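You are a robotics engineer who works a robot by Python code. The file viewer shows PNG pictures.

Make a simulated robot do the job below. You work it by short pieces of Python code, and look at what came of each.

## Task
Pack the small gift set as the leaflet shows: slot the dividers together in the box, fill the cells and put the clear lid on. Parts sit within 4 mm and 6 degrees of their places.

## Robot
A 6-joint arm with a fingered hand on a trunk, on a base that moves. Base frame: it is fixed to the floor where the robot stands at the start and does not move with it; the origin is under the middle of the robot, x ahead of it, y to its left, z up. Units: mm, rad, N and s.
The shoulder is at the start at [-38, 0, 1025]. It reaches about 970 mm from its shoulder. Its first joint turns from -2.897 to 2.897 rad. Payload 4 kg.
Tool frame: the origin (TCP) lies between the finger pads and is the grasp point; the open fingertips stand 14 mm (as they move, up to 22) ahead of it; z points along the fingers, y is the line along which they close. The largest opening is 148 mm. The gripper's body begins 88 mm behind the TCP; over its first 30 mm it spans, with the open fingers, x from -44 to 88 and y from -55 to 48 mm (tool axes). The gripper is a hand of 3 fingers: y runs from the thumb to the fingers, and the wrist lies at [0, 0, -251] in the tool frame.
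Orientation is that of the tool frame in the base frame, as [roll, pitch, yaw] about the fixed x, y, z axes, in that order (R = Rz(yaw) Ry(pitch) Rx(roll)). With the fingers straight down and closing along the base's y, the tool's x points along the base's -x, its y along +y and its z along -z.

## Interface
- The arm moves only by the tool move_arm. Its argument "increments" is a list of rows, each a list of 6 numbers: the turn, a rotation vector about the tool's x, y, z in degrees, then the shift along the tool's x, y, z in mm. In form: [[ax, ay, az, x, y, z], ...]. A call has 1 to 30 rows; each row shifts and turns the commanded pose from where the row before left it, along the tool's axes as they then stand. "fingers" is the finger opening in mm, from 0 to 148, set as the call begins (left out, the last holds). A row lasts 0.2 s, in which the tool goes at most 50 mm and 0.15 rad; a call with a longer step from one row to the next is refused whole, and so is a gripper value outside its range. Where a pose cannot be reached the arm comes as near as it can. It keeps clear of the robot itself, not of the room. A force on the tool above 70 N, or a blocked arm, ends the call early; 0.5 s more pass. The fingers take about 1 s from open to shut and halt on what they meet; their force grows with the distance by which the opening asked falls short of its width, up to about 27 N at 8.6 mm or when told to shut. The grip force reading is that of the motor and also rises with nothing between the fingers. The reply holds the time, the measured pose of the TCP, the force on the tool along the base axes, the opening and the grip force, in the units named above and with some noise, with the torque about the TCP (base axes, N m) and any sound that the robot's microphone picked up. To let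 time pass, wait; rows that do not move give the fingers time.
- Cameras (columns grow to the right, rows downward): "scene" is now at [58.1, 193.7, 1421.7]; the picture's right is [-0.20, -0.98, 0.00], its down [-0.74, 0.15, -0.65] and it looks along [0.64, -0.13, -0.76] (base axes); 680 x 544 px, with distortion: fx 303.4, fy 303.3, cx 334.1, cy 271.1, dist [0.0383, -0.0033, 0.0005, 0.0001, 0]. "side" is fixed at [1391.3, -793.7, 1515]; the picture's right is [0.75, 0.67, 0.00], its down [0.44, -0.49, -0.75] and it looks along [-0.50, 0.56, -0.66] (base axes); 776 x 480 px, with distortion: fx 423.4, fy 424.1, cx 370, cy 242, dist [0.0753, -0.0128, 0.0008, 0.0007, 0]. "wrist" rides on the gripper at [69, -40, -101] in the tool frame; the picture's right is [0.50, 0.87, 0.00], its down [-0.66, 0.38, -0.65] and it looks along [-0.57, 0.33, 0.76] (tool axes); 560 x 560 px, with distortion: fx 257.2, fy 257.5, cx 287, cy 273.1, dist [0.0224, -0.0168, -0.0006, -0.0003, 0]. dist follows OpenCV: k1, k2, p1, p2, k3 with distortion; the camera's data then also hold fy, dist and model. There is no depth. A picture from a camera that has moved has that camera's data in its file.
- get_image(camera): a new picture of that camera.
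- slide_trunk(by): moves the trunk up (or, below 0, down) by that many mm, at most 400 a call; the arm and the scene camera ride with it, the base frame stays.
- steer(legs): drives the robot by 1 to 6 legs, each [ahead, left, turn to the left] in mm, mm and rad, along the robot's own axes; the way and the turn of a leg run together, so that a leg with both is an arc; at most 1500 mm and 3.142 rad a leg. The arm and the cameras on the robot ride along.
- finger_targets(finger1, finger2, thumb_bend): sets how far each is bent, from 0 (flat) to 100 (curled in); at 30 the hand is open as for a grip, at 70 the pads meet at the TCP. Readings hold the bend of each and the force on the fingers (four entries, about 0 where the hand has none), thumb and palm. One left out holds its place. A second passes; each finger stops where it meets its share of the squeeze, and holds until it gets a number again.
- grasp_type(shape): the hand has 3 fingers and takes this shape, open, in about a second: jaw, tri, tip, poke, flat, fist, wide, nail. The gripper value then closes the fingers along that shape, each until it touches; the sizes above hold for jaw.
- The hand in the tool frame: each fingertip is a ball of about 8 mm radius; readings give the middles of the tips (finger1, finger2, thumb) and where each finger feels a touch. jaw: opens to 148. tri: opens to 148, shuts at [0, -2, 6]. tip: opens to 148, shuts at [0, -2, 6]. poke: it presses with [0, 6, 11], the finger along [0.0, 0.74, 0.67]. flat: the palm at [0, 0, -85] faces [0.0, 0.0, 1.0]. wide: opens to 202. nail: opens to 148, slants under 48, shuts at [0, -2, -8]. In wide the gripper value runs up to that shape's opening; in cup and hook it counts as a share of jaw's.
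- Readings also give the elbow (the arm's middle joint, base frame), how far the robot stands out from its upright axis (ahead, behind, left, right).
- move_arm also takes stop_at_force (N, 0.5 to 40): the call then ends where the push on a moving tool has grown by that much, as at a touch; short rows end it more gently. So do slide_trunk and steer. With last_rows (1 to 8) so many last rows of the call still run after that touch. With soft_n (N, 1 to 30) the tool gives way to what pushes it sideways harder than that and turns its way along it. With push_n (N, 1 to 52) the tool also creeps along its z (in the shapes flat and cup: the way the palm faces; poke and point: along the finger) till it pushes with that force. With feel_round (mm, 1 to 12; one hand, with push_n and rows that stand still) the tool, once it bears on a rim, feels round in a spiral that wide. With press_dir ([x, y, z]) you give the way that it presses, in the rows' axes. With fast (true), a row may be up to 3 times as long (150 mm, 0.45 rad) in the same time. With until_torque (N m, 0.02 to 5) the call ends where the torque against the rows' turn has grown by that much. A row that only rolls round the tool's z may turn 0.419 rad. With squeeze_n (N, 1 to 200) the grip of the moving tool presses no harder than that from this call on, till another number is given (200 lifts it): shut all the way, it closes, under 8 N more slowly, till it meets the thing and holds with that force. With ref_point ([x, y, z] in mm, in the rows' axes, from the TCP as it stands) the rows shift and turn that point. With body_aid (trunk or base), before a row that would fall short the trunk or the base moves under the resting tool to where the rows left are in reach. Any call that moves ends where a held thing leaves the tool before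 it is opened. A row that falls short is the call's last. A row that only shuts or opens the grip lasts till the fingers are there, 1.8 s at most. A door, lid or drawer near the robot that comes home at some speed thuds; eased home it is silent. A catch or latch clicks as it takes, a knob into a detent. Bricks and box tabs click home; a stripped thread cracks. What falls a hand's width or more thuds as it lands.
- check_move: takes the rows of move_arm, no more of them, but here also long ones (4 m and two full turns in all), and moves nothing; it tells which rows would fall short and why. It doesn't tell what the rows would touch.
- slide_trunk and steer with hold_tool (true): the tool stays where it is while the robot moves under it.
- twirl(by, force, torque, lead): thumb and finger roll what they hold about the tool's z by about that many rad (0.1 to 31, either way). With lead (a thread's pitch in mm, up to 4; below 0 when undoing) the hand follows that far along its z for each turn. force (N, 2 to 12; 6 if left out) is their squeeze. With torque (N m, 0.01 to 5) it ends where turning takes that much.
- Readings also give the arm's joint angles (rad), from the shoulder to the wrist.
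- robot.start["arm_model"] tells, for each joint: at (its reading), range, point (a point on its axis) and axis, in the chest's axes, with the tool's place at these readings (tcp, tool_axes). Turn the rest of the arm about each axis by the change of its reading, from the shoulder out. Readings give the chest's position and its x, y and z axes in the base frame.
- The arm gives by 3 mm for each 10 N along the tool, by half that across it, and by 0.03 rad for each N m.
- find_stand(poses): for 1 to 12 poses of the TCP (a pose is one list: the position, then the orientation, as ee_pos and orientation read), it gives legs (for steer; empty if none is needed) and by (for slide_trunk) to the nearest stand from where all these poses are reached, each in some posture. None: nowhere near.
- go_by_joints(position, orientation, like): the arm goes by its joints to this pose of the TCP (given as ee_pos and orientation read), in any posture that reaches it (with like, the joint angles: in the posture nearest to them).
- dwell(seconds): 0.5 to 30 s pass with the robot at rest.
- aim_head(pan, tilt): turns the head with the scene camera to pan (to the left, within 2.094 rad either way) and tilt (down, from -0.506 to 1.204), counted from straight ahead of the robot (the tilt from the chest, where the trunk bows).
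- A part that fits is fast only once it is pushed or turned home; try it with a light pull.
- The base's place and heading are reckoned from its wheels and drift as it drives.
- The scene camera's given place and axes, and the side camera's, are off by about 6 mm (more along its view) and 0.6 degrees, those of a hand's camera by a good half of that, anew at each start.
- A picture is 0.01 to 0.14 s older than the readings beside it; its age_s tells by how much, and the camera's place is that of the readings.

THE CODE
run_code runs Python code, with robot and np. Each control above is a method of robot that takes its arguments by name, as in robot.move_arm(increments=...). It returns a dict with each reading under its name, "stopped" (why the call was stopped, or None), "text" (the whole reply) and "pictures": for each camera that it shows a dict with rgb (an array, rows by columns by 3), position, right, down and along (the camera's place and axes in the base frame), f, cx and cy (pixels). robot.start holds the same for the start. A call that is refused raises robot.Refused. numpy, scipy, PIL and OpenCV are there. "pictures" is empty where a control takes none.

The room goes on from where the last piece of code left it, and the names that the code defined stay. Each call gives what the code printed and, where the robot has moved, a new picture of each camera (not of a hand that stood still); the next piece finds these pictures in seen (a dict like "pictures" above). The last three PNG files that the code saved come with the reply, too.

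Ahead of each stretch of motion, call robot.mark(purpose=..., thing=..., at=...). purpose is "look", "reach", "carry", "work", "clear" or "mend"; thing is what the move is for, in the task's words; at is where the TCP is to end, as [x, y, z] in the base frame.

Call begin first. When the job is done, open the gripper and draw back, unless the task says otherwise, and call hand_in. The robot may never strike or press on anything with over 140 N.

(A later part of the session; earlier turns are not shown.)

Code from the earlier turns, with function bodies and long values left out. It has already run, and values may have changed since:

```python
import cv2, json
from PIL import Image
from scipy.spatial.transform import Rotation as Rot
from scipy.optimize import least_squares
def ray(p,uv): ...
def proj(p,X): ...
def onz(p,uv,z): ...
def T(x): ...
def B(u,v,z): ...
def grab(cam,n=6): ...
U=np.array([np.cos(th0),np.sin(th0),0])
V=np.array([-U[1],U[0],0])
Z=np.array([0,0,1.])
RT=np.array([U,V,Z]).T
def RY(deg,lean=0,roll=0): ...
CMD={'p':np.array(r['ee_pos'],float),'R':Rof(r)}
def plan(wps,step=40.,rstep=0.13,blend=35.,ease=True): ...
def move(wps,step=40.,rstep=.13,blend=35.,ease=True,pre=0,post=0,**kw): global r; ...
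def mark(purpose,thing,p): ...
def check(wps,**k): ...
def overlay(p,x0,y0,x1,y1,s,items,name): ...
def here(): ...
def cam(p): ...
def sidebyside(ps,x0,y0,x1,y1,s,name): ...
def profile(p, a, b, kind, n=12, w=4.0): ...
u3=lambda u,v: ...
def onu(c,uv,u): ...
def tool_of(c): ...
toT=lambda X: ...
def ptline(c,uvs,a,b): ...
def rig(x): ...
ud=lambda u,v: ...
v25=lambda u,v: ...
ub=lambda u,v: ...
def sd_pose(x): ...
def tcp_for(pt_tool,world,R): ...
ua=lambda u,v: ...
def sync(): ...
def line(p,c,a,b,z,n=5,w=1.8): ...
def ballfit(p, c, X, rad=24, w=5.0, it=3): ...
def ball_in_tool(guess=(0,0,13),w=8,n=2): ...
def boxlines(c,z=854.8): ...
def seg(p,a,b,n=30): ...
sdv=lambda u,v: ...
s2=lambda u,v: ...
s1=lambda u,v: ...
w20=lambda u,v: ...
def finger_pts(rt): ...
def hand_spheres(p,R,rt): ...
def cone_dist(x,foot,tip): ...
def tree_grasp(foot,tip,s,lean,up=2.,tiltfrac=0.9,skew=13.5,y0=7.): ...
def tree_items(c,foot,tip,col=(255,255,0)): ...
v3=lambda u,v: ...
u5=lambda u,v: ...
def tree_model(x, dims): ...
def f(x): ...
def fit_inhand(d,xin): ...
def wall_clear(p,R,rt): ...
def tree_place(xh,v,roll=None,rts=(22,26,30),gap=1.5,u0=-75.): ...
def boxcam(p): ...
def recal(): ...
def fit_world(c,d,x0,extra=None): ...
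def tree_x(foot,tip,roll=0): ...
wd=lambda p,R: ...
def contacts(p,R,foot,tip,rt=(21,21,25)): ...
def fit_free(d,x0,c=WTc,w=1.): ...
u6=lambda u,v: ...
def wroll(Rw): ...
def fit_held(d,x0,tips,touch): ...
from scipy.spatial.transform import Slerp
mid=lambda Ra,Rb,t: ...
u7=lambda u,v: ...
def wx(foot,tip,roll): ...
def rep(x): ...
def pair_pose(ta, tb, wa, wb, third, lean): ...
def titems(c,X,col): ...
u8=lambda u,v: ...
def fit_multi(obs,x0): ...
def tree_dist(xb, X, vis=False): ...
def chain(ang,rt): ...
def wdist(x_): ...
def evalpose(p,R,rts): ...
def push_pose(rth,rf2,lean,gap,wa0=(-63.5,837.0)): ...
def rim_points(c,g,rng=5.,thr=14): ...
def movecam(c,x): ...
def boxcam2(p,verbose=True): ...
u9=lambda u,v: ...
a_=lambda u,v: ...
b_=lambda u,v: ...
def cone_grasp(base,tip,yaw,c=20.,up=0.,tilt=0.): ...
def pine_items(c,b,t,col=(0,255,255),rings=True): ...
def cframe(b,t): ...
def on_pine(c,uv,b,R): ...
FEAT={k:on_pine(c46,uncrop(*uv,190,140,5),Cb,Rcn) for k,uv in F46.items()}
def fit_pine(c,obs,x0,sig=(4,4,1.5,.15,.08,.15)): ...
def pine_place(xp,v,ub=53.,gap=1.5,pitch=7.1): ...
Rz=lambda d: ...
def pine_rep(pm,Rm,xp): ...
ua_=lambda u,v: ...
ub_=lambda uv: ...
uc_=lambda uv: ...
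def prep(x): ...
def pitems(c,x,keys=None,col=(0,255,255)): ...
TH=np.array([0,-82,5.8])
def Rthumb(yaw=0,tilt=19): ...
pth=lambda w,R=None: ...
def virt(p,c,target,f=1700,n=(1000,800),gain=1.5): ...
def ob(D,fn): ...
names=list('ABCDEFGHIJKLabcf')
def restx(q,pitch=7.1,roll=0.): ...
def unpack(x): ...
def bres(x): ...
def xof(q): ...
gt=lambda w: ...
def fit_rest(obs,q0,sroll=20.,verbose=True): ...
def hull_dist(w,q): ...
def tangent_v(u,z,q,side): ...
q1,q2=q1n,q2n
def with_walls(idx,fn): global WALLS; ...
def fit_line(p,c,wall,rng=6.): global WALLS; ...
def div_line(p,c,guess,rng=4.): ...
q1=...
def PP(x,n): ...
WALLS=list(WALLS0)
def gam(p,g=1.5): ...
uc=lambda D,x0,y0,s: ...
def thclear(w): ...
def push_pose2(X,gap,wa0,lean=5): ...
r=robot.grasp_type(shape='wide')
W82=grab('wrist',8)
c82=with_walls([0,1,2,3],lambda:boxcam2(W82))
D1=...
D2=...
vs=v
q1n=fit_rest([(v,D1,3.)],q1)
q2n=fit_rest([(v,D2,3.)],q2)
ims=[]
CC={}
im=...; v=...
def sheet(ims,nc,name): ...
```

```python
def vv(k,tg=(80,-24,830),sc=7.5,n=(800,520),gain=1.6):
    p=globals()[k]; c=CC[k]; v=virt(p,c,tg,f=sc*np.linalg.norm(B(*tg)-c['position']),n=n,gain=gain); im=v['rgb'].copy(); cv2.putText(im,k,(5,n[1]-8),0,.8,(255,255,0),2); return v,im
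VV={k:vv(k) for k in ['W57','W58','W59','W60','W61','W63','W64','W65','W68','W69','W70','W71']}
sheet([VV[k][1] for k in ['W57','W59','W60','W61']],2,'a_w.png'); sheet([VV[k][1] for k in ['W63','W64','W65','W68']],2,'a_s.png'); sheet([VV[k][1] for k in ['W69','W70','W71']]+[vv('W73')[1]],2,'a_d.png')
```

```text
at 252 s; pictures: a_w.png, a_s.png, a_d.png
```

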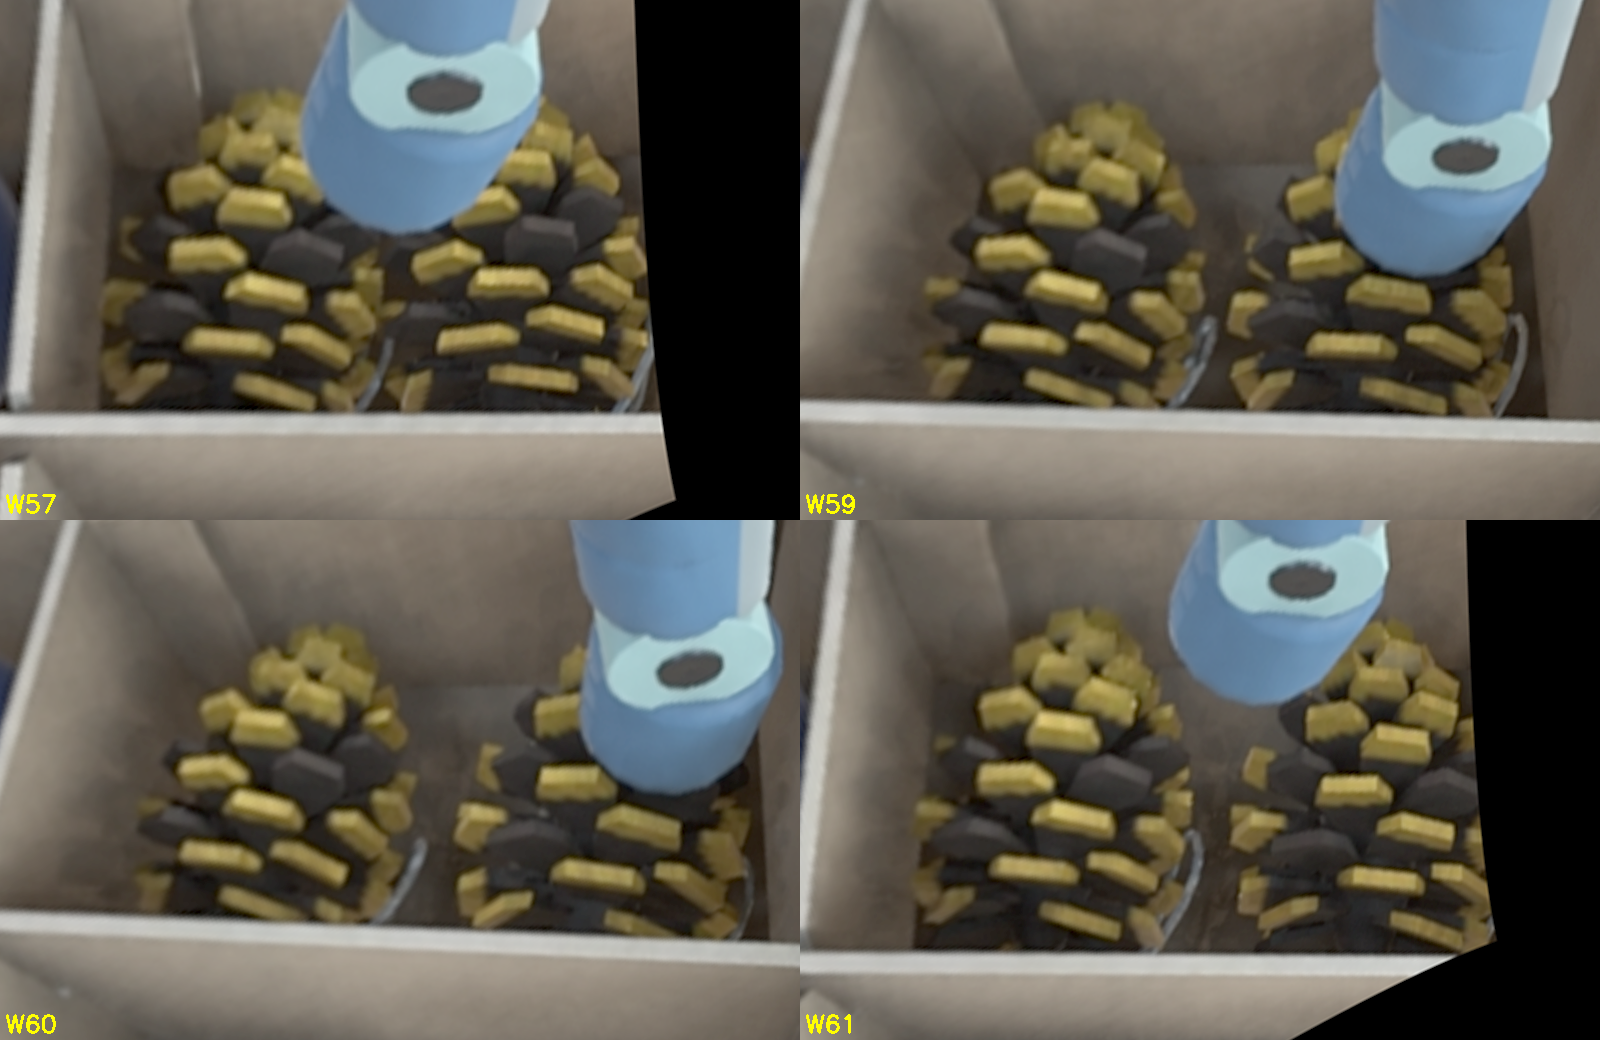

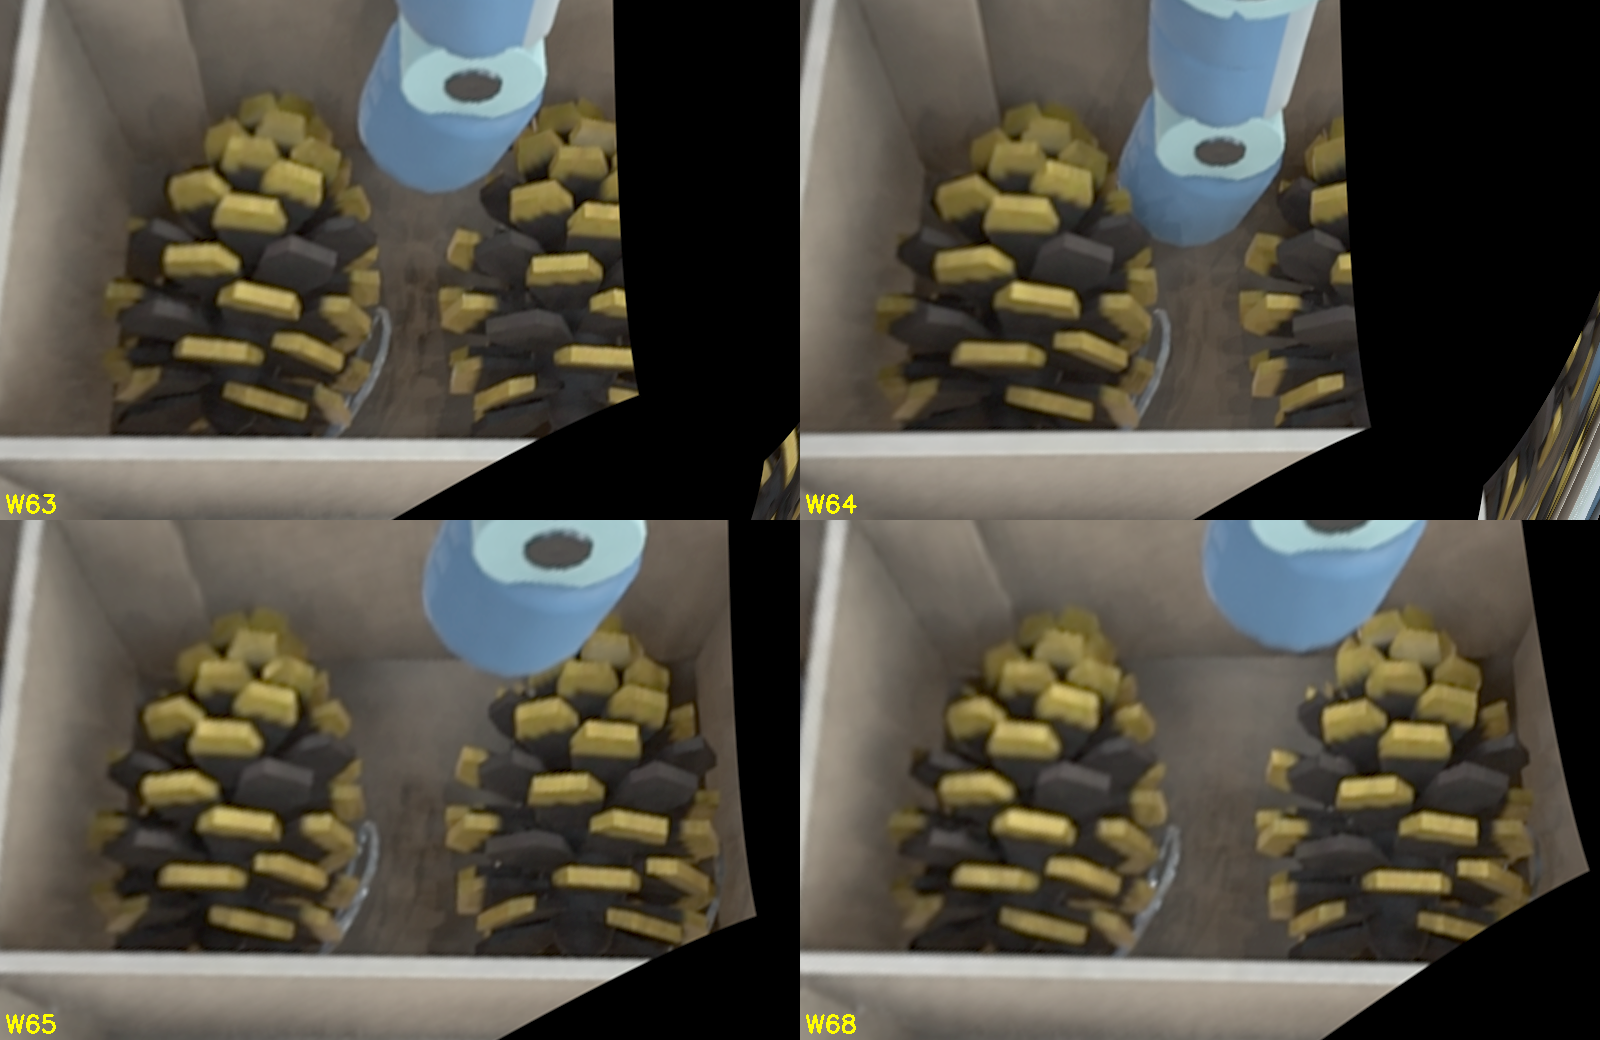

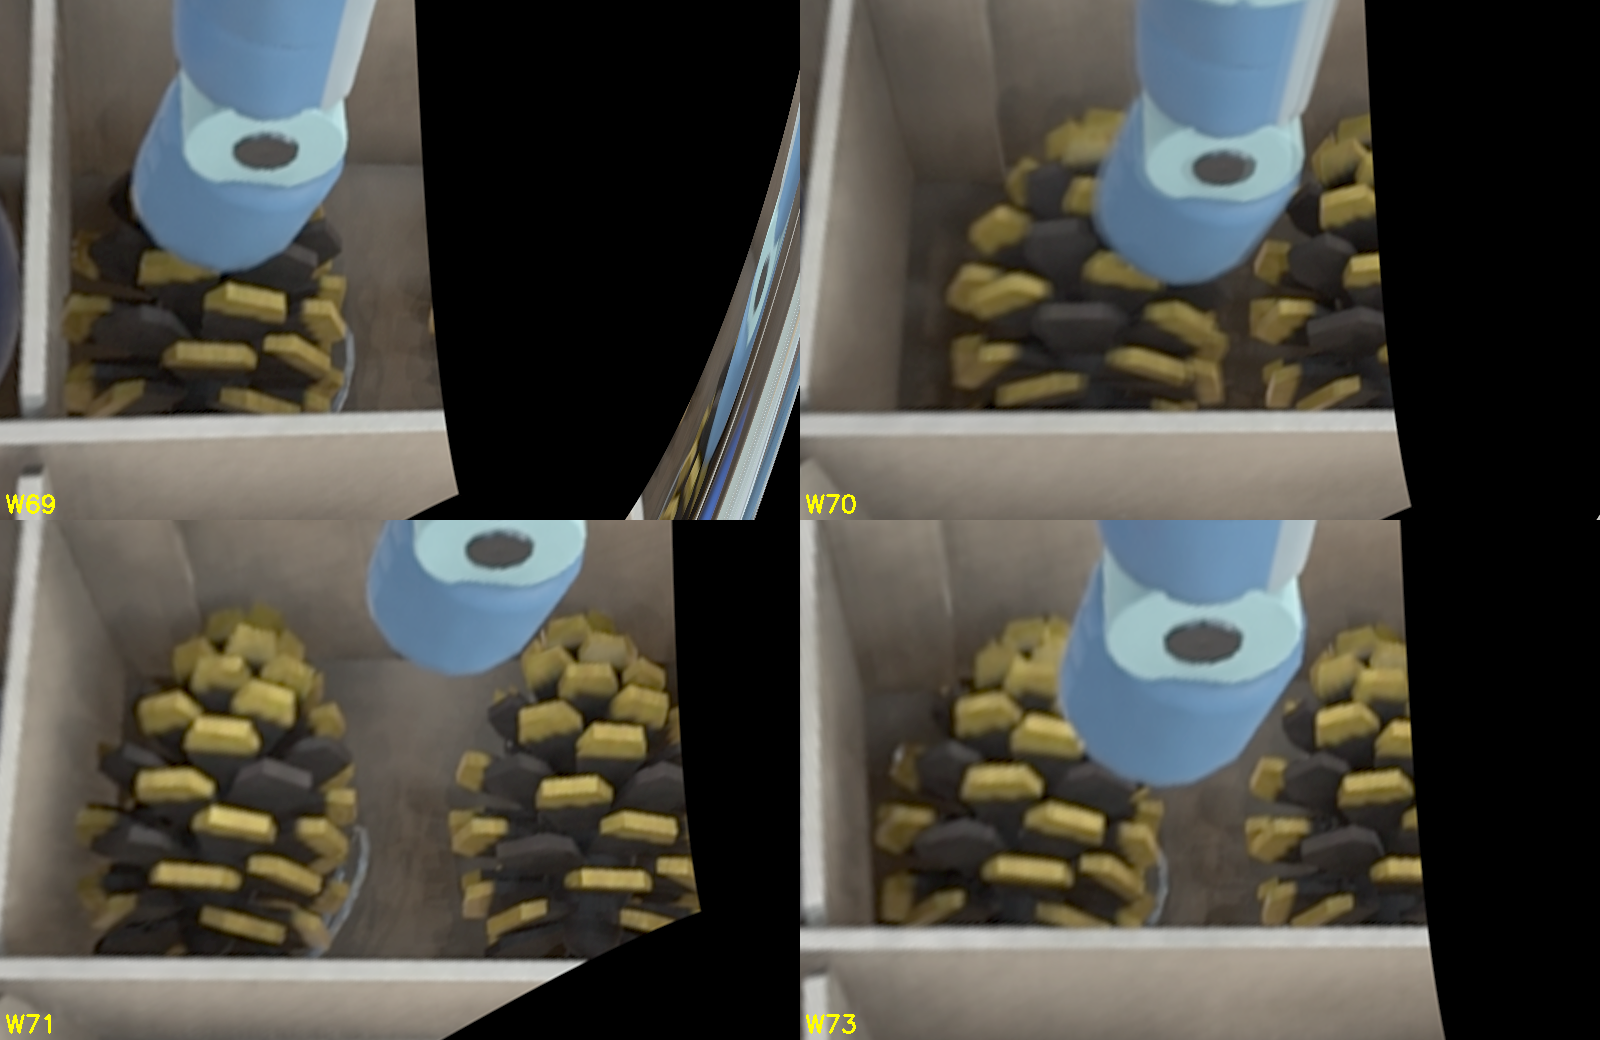

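```python
PK={'W61':(dict(J=(214,258),K=(272,300),L=(233,349),I=(263,212),H=(208,189),G=(306,176),a=(279,401)),dict(J=(553,270),K=(614,310),L=(582,359),I=(597,223),H=(537,200),G=(631,193),a=(626,412))),
 'W65':(dict(J=(180,269),K=(239,304),L=(202,357),I=(226,219),H=(172,197),G=(267,185),a=(251,404)),dict(J=(566,270),K=(630,307),L=(597,358),I=(606,220),H=(546,198),G=(641,187),a=(645,406))),
 'W68':(dict(J=(175,270),K=(233,305),L=(194,359),I=(223,221),H=(173,198),G=(268,187),a=(243,406)),dict(J=(574,273),K=(638,308),L=(606,361),I=(614,223),H=(553,200),G=(648,186),a=(654,408))),
 'W71':(dict(J=(174,265),K=(234,302),L=(196,355),I=(222,216),H=(168,193),G=(266,185),a=(242,404)),dict(J=(574,272),K=(639,307),L=(608,360),I=(612,221),H=(549,200),G=(645,186))),
 'W73':(dict(J=(202,260),K=(264,301),L=(228,351),I=(247,215),H=(186,194),a=(272,398)),dict(J=(575,268),L=(608,352),H=(546,202),F=(584,163),I=(612,220))),
 'W70':(dict(J=(325,272),K=(378,323),L=(349,366)),None),
 'W69':(dict(J=(180,268),K=(246,302),L=(210,355),b=(297,354),a=(260,402)),None),
 'W57':(dict(J=(207,255),K=(266,293),L=(228,343),I=(254,207),H=(197,186),a=(276,391),b=(317,346)),dict(J=(446,261),K=(508,282),L=(477,339),I=(486,207),a=(533,377),b=(565,324),G=(526,167)))}
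if 'W73' not in VV: VV['W73']=vv('W73')
for k,(a,b) in PK.items():
    print(k,'cam',T(CC[k]['position']).round(0))
    fit_rest([(VV[k][0],a,2.)],q1n if k!='W70' else np.array([53.5,-8,823,0,0,30]))
    if b: fit_rest([(VV[k][0],b,2.)],q2n)
```

```text
W61 cam [ 26. -18. 968.]
rms 0.75 base [ 54.47  -0.9  822.99] mid [ 81.96  -4.56 819.1 ] yaw -7.6 dpitch 0.9 roll 2.5
rms 0.66 base [ 52.81 -44.25 823.03] mid [ 80.01 -49.1  818.49] yaw -10.1 dpitch 2.2 roll -1.1
W65 cam [ 29. -25. 970.]
rms 0.7 base [ 53.39   2.47 822.85] mid [ 80.9    0.91 817.88] yaw -3.2 dpitch 3.1 roll 5.1
rms 0.77 base [ 53.18 -47.41 822.89] mid [ 80.55 -50.73 818.01] yaw -6.9 dpitch 2.9 roll -1.4
W68 cam [ 28. -31. 977.]
rms 0.62 base [ 53.2    3.12 822.94] mid [ 80.68   0.76 818.09] yaw -4.9 dpitch 2.9 roll 3.3
rms 0.77 base [ 52.96 -48.92 822.8 ] mid [ 80.4  -51.38 817.81] yaw -5.1 dpitch 3.2 roll -0.2
W71 cam [ 29. -17. 970.]
rms 0.75 base [ 53.8    4.06 822.95] mid [ 81.17   1.31 817.72] yaw -5.7 dpitch 3.7 roll 4.7
rms 0.7 base [ 53.   -48.75 822.97] mid [ 80.48 -51.77 818.56] yaw -6.3 dpitch 2.0 roll -2.3
W73 cam [  5.  -2. 987.]
rms 0.75 base [ 53.72   1.57 822.85] mid [ 81.26  -0.84 818.38] yaw -5.0 dpitch 2.1 roll 7.4
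rms 0.88 base [ 52.93 -47.96 822.99] mid [ 80.53 -51.2  819.52] yaw -6.7 dpitch 0.0 roll -1.1
W70 cam [ 17.  -7. 955.]
rms 0.37 base [ 53.1   -7.39 822.99] mid [ 80.79  -9.15 819.26] yaw -3.6 dpitch 0.5 roll 33.9
W69 cam [ 19.  13. 956.]
rms 0.87 base [ 53.33   3.11 822.58] mid [ 80.66  -0.85 817.99] yaw -8.3 dpitch 2.3 roll -2.6
W57 cam [ 12.  -7. 985.]
rms 0.69 base [ 54.78   0.04 822.98] mid [ 82.23  -3.49 818.76] yaw -7.3 dpitch 1.6 roll 1.3
rms 0.51 base [ 55.   -37.13 822.92] mid [ 82.35 -41.58 818.91] yaw -9.2 dpitch 1.1 roll -24.5
at 252 s; pictures: none, as the robot has not moved
```

```python
KI=dict(C=0,B=-5,E=5,F=8,D=3,G=13,H=16,I=21,J=29,K=34,b=39,L=42,a=47,A=-8,f=31,c=44)
kk=lambda D:{KI.get(k,k):v for k,v in D.items()}
OB=[('W82',vs,'c2',kk({**D2,19:(668,331),6:(685,232),32:(695,433),27:(645,412),50:(760,555),45:(685,527),40:(662,503),-2:(720,165),-5:(785,118)}),3.),
    ('W82',vs,'c1',kk({**D1,10:(438,265),23:(474,388),50:(188,558)}),3.),
    ('W68',VV['W68'][0],'c2',kk({**PK['W68'][1],'F':(595,159),'D':(555,143),'C':(617,128),'E':(660,155),19:(480,249),32:(487,310),45:(483,375),50:(525,398),'b':(683,354),10:(693,198)}),2.),
    ('W71',VV['W71'][0],'c2',kk({**PK['W71'][1],'F':(589,160),'D':(548,146),'C':(605,132),19:(473,250),32:(484,313),45:(478,375),50:(517,398),'a':(655,405)}),2.),
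    ('W68',VV['W68'][0],'c1a',kk({**PK['W68'][0],'F':(224,160),'C':(260,128),'E':(288,152),'D':(196,141),10:(333,200),'f':(323,318),'b':(283,354),23:(348,265),32:(103,303),50:(110,385)}),2.),
    ('W71',VV['W71'][0],'c1b',kk({**PK['W71'][0],'F':(220,154),'C':(254,122),'E':(284,152),'D':(191,136),10:(327,197),'f':(320,312),'b':(285,353),32:(96,303),50:(115,391)}),2.)]
PN=['c2','c1','c1a','c1b']; VN=['W68','W71']
def model(m,k):
    t=(np.array(k,float)-20)/25; s=28+m[0]*t+m[1]*t*t; rr=m[2]+m[3]*t+m[4]*t*t+m[5]*t**3; az=np.radians(137.508*np.array(k,float)-8)
    return np.c_[s,rr*np.sin(az),rr*np.cos(az)]
def resid(x):
    m=x[:6]; o=[]
    for vn,c,pn,D,sg in OB:
        q=x[6+6*PN.index(pn):][:6]; b,R=restx(q[:4],7.1+q[4],q[5]); off=RT@np.r_[x[30+2*VN.index(vn):][:2],0] if vn in VN else 0
        o.append(((proj(c,b+off+model(m,list(D))@R.T)-np.array(list(D.values()),float))/sg).ravel())
    Q=x[6:30].reshape(4,6)
    return np.concatenate(o+[(Q[:,2]-823)/1.,(Q[:,4]-Q[0,4])/.7,(Q[:,2]-Q[0,2])/.3,(Q[:,5]-Q[0,5])/2,[Q[0,4]/3],x[30:]/2])
x0=np.r_[-22.5,0,17,3,-4,0,q2n,q1n,q1n,q1n,0,0,0,0]
s=least_squares(resid,x0,loss='soft_l1'); print(np.sqrt(np.mean(s.fun**2)),s.x[:6].round(2),s.x[30:].round(2))
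sd=np.sqrt(np.diag(np.linalg.inv(s.jac.T@s.jac)))*np.sqrt(np.mean(s.fun**2))
for i,pn in enumerate(PN):
    q=s.x[6+6*i:][:6]; b,R=restx(q[:4],7.1+q[4],q[5]); print(pn,q.round(1),'mid',T(b+R[:,0]*28).round(1),'sd',sd[6+6*i:][:6].round(1))
MS=s.x.copy()
im=vs['rgb'].copy()
for i in (0,1):
    q=s.x[6+6*i:][:6]; b,R=restx(q[:4],7.1+q[4],q[5])
    for k in range(-10,53):
        P=b+R@model(s.x[:6],[k])[0]; n_=P-(b+R[:,0]*((P-b)@R[:,0]))
        if n_@(vs['position']-P)/np.linalg.norm(n_)/np.linalg.norm(vs['position']-P)>-.25:
            uv=np.round(proj(vs,P)[0]).astype(int); cv2.circle(im,tuple(uv.tolist()),3,(255,0,0),-1); cv2.putText(im,str(k),tuple((uv+4).tolist()),0,.5,(0,255,255),1)
Image.fromarray(im).save('a_w.png')
```

```text
3.357152567474572 [-21.13   0.03  15.15   2.25  -5.06   4.19] [-0.35 -2.32 -0.53 -2.06]
c2 [ 55.1 -46.  822.9  -4.9  -5.3   2.3] mid [ 83.  -48.4 822. ] sd [0.8 1.1 1.7 1.2 2.5 2.5]
c1 [ 55.    5.2 822.9  -6.8  -5.7  -0.3] mid [ 82.8   1.9 822.2] sd [0.8 1.5 1.9 2.  2.9 4.1]
c1a [ 55.5   4.7 822.9  -6.3  -5.6   1.7] mid [ 83.3   1.6 822.2] sd [1.  1.2 1.9 1.6 3.  3.7]
c1b [ 56.1   5.1 822.9  -7.   -5.7   2.1] mid [ 83.9   1.7 822.2] sd [1.  1.4 1.9 1.7 3.  3.7]
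at 252 s; pictures: a_w.png
```

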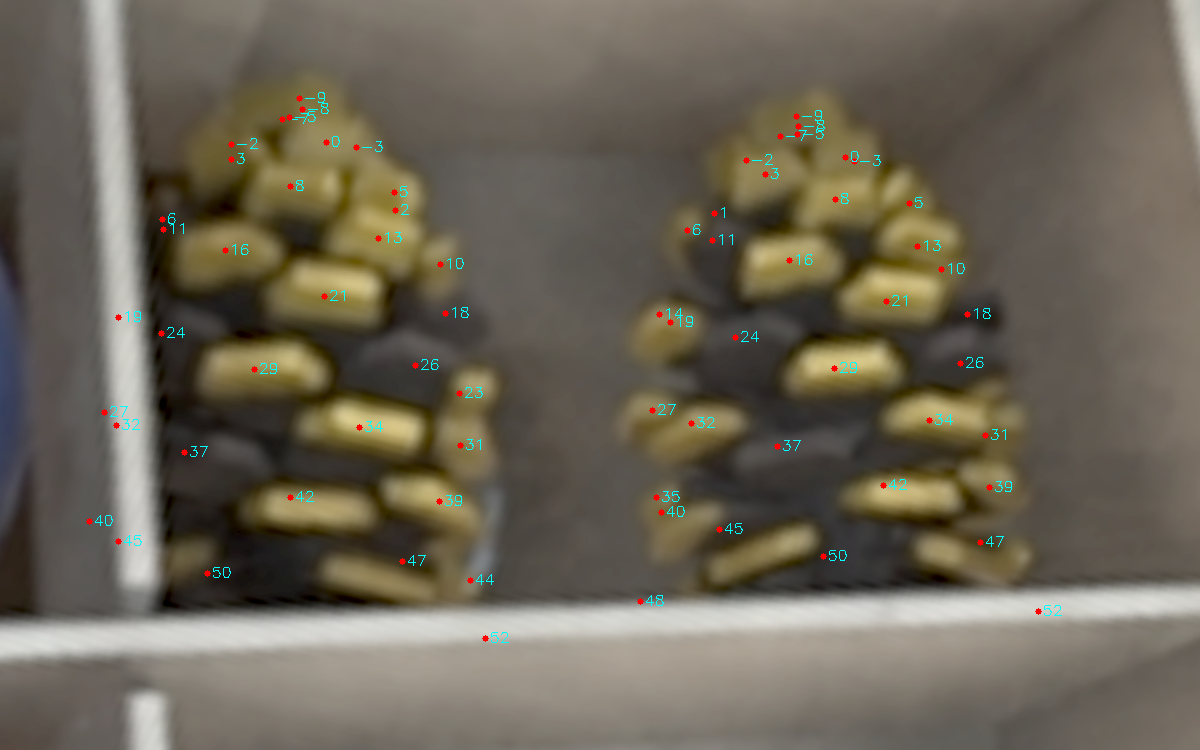

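```python
WALLS[4]=((-103,18.7),(110,21.4),853.3); WALLS[5]=((50.95,73),(50.7,-72),853.3)
F1=np.array([71,41.2,5.8]); e1=np.array([np.cos(np.pi/6),np.sin(np.pi/6),0])
def Rf1(yaw=-120,tilt=20): return RY(yaw)@Rot.from_rotvec(np.cross(e1,[0,0,1])*np.radians(tilt)).as_matrix()
RA=Rf1(); pm,Rm=tool_of(c82); off2=CMD['p']-pm; print(RT.T@off2)
pf=lambda w,R:B(*w)-R@F1
pA=pf((63.5,-21.8,860),RA)+off2
pmid=(CMD['p']+pA)/2+Z*12; Rmid=Slerp([0,1],Rot.from_matrix([CMD['R'],RA]))(.62).as_matrix()
wps=[(pmid,Rmid),(pA,RA)]
def sweep(wps,rts=(82,82,82),off=0,**k):
    rows,_,_=plan(wps,**k); p_,R_=CMD['p'].copy(),CMD['R'].copy()
    for row in rows:
        p_=p_+R_@np.array(row[3:]); R_=R_@Rot.from_rotvec(np.radians(row[:3])).as_matrix(); print(T(p_).round(0),{k:(v[0],v[4]) for k,v in evalpose(p_-off,R_,rts).items()})
sweep(wps,off=off2,step=30)
print(evalpose(pf((63.5,-21.8,823),RA),RA,(82,82,82)),evalpose(pf((63.5,-28,823),RA),RA,(82,82,82)))
print(check(wps+[(pf((63.5,-28,823),RA),RA)]))
```

```text
[-0.44 -0.31  1.8 ]
[ 82.  22. 922.] {'f1': (55.2, 904.6), 'f2': (66.5, 905.5), 'th': (59.6, 906.8)}
[ 76.  16. 922.] {'f1': (50.8, 901.9), 'f2': (60.4, 905.2), 'th': (66.8, 909.1)}
[ 69.  10. 922.] {'f1': (46.2, 899.2), 'f2': (55.3, 905.3), 'th': (69.7, 911.2)}
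[ 62.   3. 921.] {'f1': (41.8, 896.3), 'f2': (51.9, 905.8), 'th': (72.6, 913.1)}
[ 54.  -5. 921.] {'f1': (37.8, 892.8), 'f2': (50.7, 906.0), 'th': (73.4, 914.2)}
[ 46. -13. 919.] {'f1': (35.3, 888.4), 'f2': (50.8, 905.8), 'th': (72.3, 914.2)}
[ 38. -20. 917.] {'f1': (36.2, 883.3), 'f2': (52.1, 905.0), 'th': (70.2, 913.1)}
[ 30. -28. 913.] {'f1': (26.7, 877.4), 'f2': (55.2, 903.6), 'th': (67.1, 910.8)}
[ 22. -36. 909.] {'f1': (17.5, 870.8), 'f2': (59.3, 901.7), 'th': (63.0, 907.4)}
[ 12. -46. 904.] {'f1': (15.6, 862.7), 'f2': (64.2, 898.3), 'th': (58.3, 901.9)}
[  2. -56. 897.] {'f1': (8.1, 854.2), 'f2': (70.2, 894.7), 'th': (50.8, 895.7)}
[ -2. -60. 895.] {'f1': (4.7, 851.3), 'f2': (72.3, 893.4), 'th': (47.8, 893.4)}
{'f1': [2.9, 40.1, 37.4, 35.6, 814.3], 'f2': [55.5, 83.3, 124.6, 125.2, 856.4], 'th': [24.1, 26.4, 23.7, 19.4, 856.4]} {'f1': [2.9, 37.2, 39.9, 38.3, 814.3], 'f2': [60.7, 88.7, 130.3, 130.9, 856.4], 'th': [24.1, 22.1, 24.9, 20.9, 856.4]}
every row is in reach
fingertips at the last pose, as now bent (base frame): [[799.0, -31.0, 830.0], [785.0, -212.0, 885.0], [633.0, -102.0, 888.0]]
at 252 s; pictures: scene, wrist, side
```

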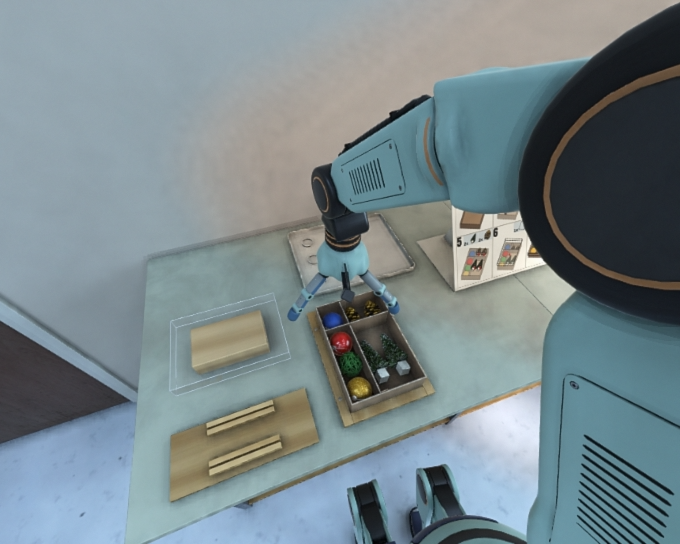

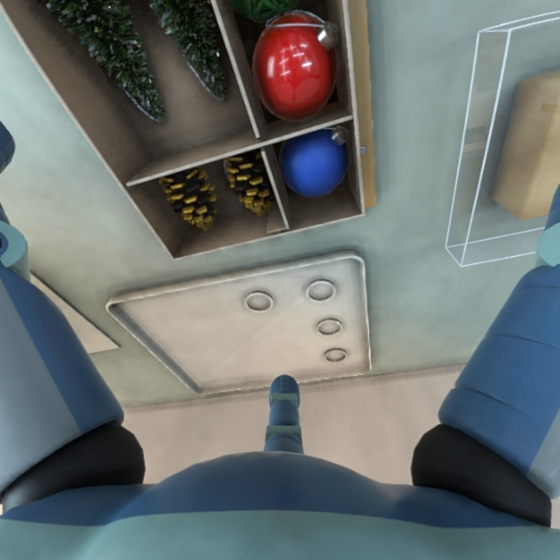

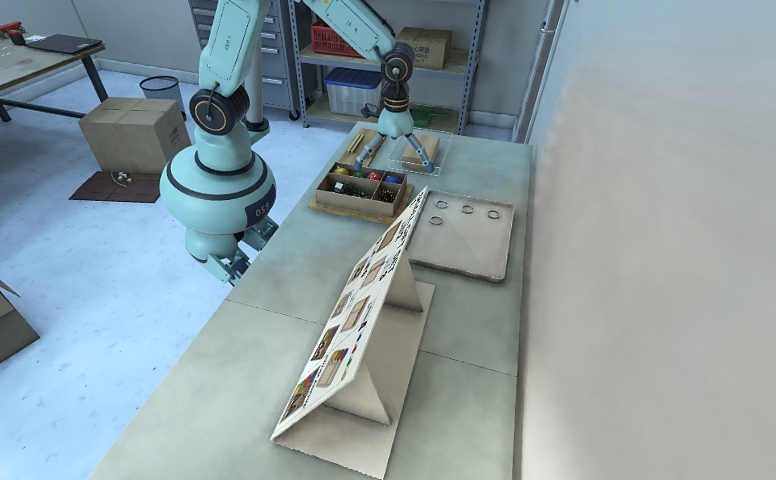

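```python
pA=pf((64,-21.8,866),RA)+off2
mark('mend','pine cones',pA)
move([(pmid+Z*3,Rmid),(pA,RA)],step=30,fingers=148,post=1)
W83=grab('wrist',8); c83=boxcam2(W83); CC['W83']=c83
pm,Rm=tool_of(c83); tips=np.array(r['fingertips']); print('tips',[T(pm+Rm@t).round(1) for t in tips],'cmd',T(CMD['p']+CMD['R']@tips[0]),r['bend'])
def citems(c,q,col=(0,255,255)):
    x_=xof(q); R_=Rot.from_rotvec(x_[3:]).as_matrix(); return pitems(c,x_,names,col)
v=virt(W83,c83,(78,-24,830),f=9*np.linalg.norm(B(78,-24,830)-c83['position']),n=(1100,750),gain=1.7)
overlay(v,0,0,1100,750,1,citems(v,q1n)+citems(v,q2n),'a_w.png')
```

```text
t 254.6 tcp [ -2.18 -58.46 902.1 ] err [-0.56  1.07  0.78] rot err [0.69, -0.03, -0.45] F [ 0.63 -0.07 -0.1 ] M [-0.03, -0.01, -0.01] w 146.5 grip 0.1 [0.0, 0.0, 0.0, 0.0, 0.1, 0.0] tips [[71.1, 41.2, 5.8], [-70.5, 39.6, 5.9], [0.0, -81.9, 5.8]] j [-0.147, 0.225, 0.0, 1.946, -0.206, 1.101, 0.663] stopped None
   > joints allow a turn about the tool's z of: [2.269, -3.665]
cam shift [ 0.15 -1.36 -0.02] rot [ 0.15 -0.03  0.04] {0: (12, -0.04), 3: (20, -0.02), 4: (5, 0.24), 5: (26, -0.04)}
tips [array([ 63.8, -20.4, 867.9]), array([  -3.1, -138.6,  907.9]), array([-72. , -16.3, 909.6])] cmd [ 63.61 -22.02 867.77] [30.0, 30.0, 31.0]
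at 255 s; pictures: scene, wrist, side, a_w.png
```

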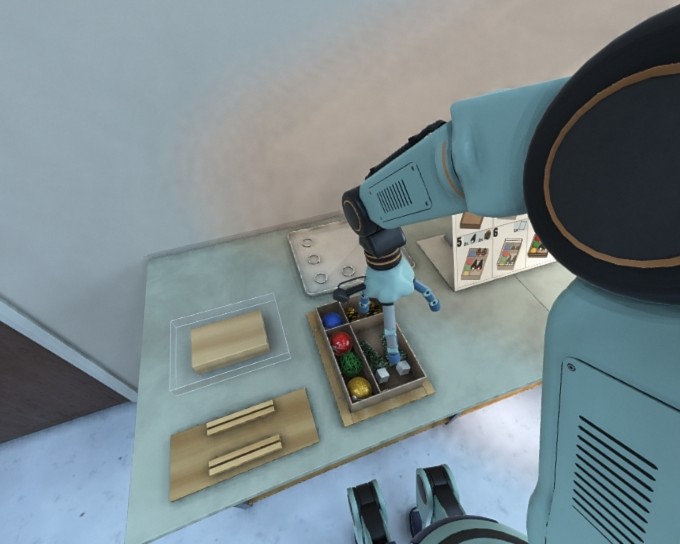

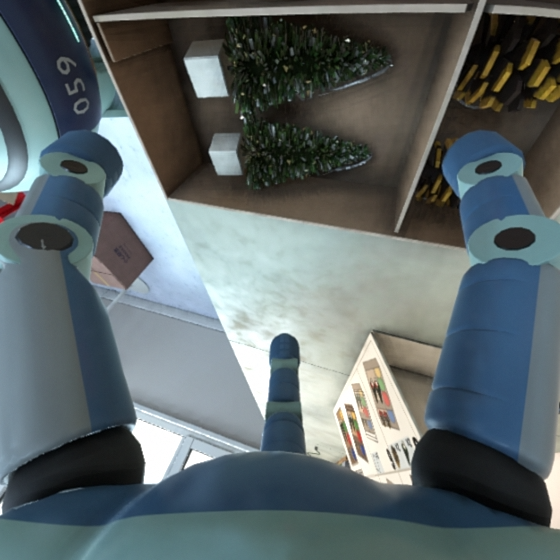

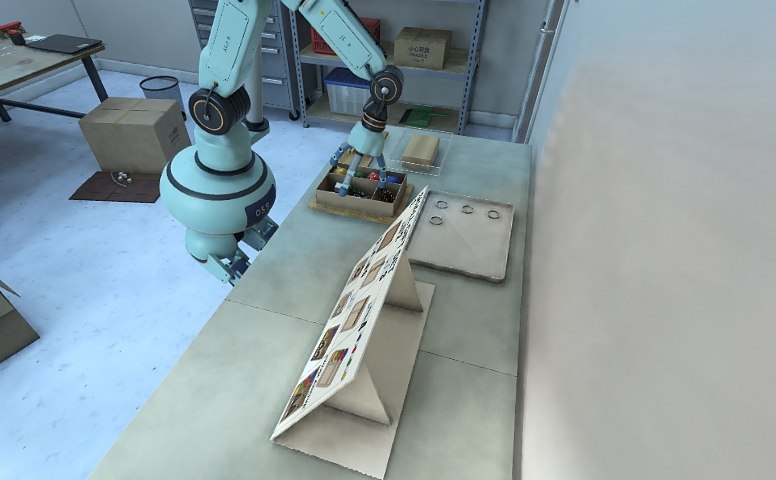

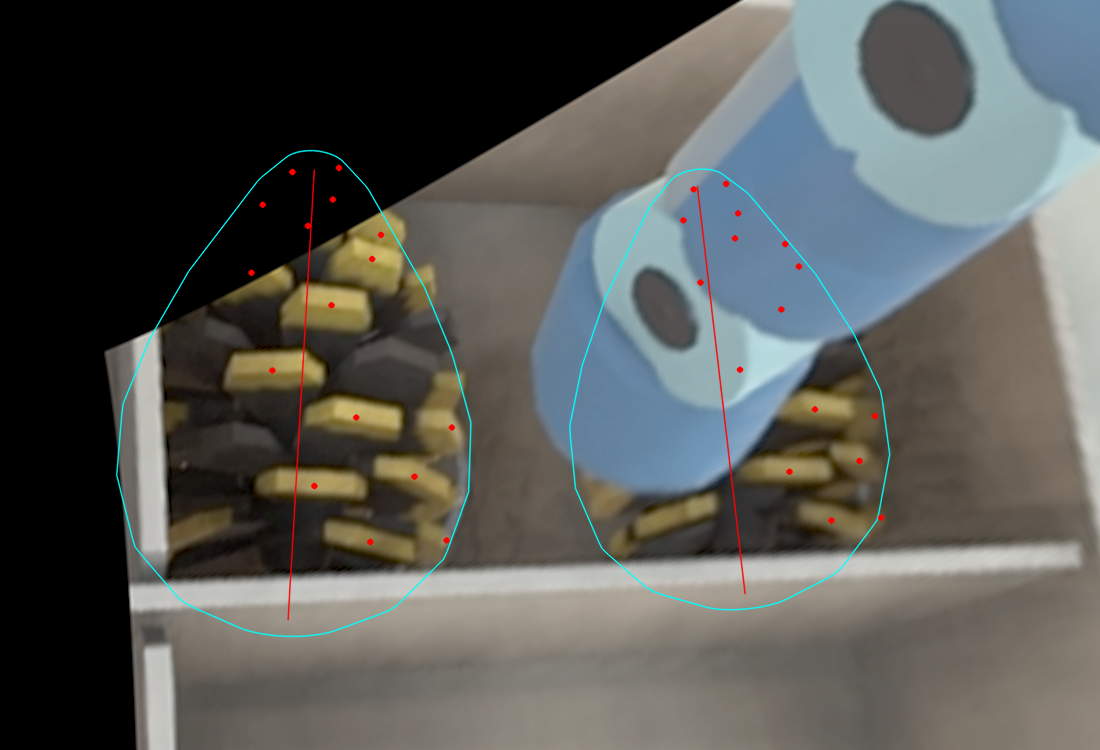

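```python
F1=tips[0].copy(); offF=CMD['p']+CMD['R']@F1-(pm+Rm@F1); print(RT.T@offF)
g1=lambda w,R=None:pf(w,RA if R is None else R)+offF
mark('mend','right pine cone',g1((63.5,-27.3,823)))
move([(g1((63.6,-21.3,845)),RA),(g1((63.5,-21.6,823)),RA)],step=9,blend=3,stop_at_force=3)
if not r['stopped']: move([(g1((63.5,-27.0,822.7)),RA)],step=1.8,ease=False,post=1)
W84=grab('wrist',8); c84=boxcam2(W84); CC['W84']=c84
pm,Rm=tool_of(c84); print('tips',[T(pm+Rm@t).round(1) for t in np.array(r['fingertips'])])
v=virt(W84,c84,(78,-30,830),f=9*np.linalg.norm(B(78,-30,830)-c84['position']),n=(1100,750),gain=1.7)
overlay(v,0,0,1100,750,1,citems(v,q1n)+citems(v,q2n),'a_w.png')
```

```text
[-0.18 -1.61 -0.13]
t 256.9 tcp [ -2.24 -59.31 856.7 ] err [-0.34  1.41  0.27] rot err [0.74, 0.07, -0.2] F [-0.01  0.45  0.1 ] M [-0.04, -0.01, -0.01] w 146.5 grip 0.0 [0.0, 0.0, 0.0, 0.0, 0.1, 0.0] tips [[71.1, 41.2, 5.8], [-70.5, 39.6, 5.9], [0.0, -81.9, 5.8]] j [-0.141, 0.305, 0.0, 1.977, -0.222, 0.991, 0.684] stopped None
   > joints allow a turn about the tool's z of: [2.269, -3.665]
t 258.0 tcp [ -2.96 -64.7  856.1 ] err [-1.05  1.41 -0.03] rot err [0.69, -0.02, -0.17] F [-0.08 -0.41 -0.3 ] M [-0.0, 0.01, 0.0] w 146.5 grip 0.1 [0.1, 0.0, 0.0, 0.1, 0.1, 0.1] tips [[71.1, 41.2, 5.8], [-70.5, 39.6, 5.9], [0.0, -81.9, 5.8]] j [-0.129, 0.305, 0.0, 1.981, -0.223, 0.986, 0.674] stopped None
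   > joints allow a turn about the tool's z of: [2.269, -3.665]
cam shift [ 1.15 -0.95  0.52] rot [0.05 0.   0.07] {0: (11, -0.05), 3: (5, -0.08), 5: (24, -0.01)}
tips [array([ 62.7, -26.6, 822.1]), array([  -3.6, -145. ,  862.3]), array([-72.9, -22.9, 864.4])]
at 258 s; pictures: scene, wrist, side, a_w.png
```

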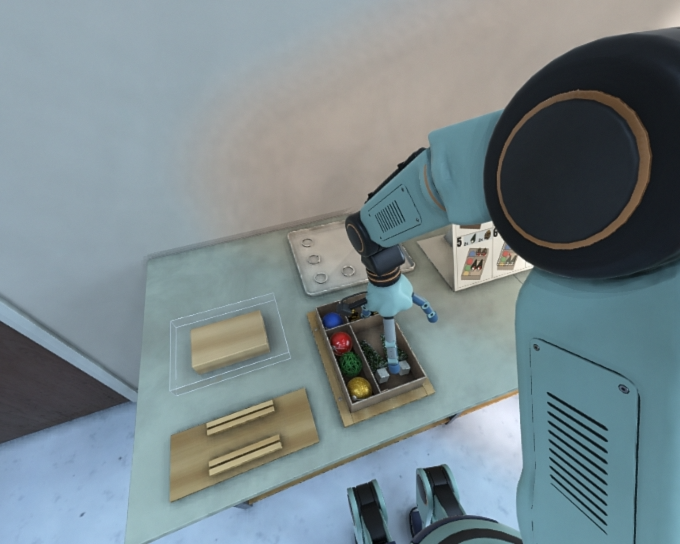

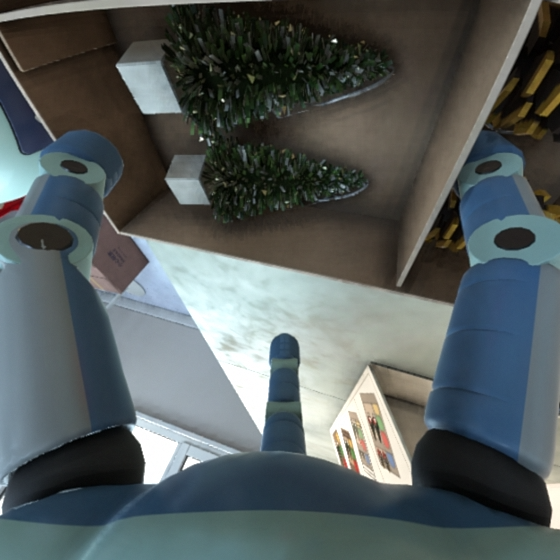

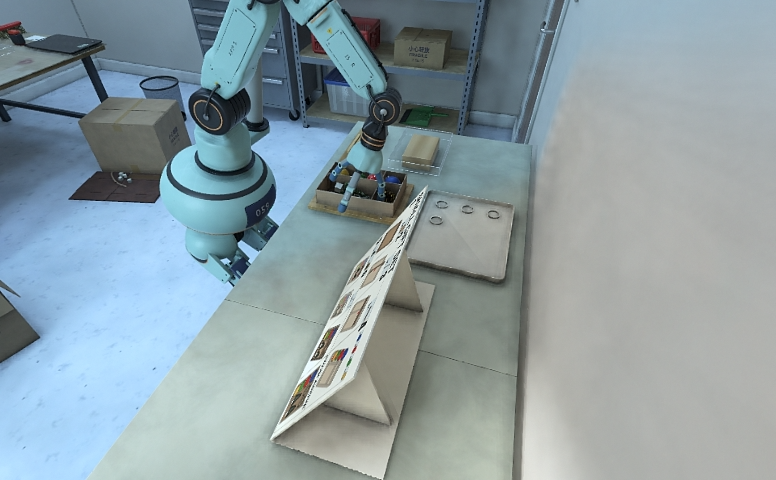

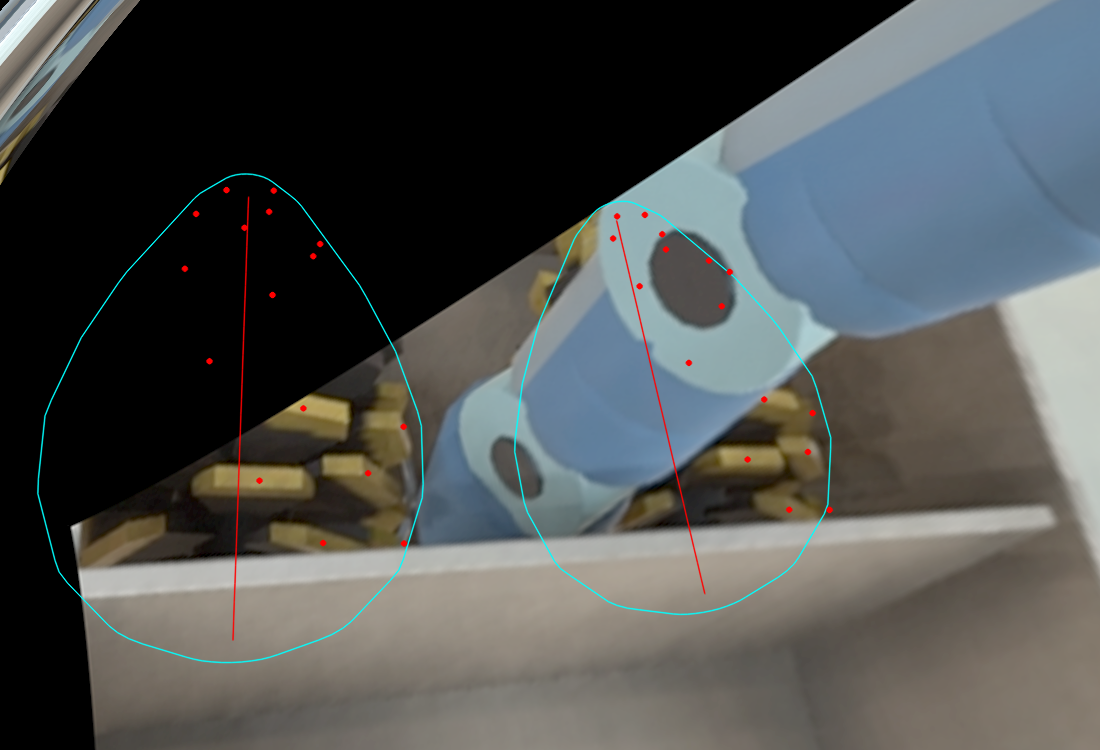

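```python
pn=CMD['p']-V*3.5+U*.8
mark('mend','right pine cone',pn)
move([(pn,RA)],step=1.8,ease=False,post=1)
W85=grab('wrist',8); c85=boxcam2(W85); CC['W85']=c85
pm,Rm=tool_of(c85); print('tips',[T(pm+Rm@t).round(1) for t in np.array(r['fingertips'])])
v=virt(W85,c85,(78,-30,830),f=9*np.linalg.norm(B(78,-30,830)-c85['position']),n=(1100,750),gain=1.7)
overlay(v,0,0,1100,750,1,citems(v,q1n)+citems(v,q2n),'a_w.png')
```

```text
t 258.8 tcp [ -2.1  -68.84 855.5 ] err [-1.    0.78 -0.63] rot err [0.69, -0.02, -0.17] F [ 0.09 -0.04  0.1 ] M [0.03, -0.01, -0.01] w 146.5 grip 0.0 [0.1, 0.1, 0.0, 0.1, 0.0, 0.0] tips [[71.1, 41.2, 5.8], [-70.5, 39.6, 5.9], [0.0, -81.9, 5.8]] j [-0.12, 0.307, 0.0, 1.977, -0.225, 0.986, 0.667] stopped None
   > joints allow a turn about the tool's z of: [2.269, -3.665]
cam shift [ 0.41  0.57 -0.36] rot [0.02 0.   0.  ] {0: (10, -0.02), 3: (6, -0.03), 5: (23, -0.03)}
tips [array([ 63.5, -30.1, 822.2]), array([  -2.9, -148.5,  862.6]), array([-72.2, -26.3, 864.4])]
at 259 s; pictures: scene, wrist, side, a_w.png
```

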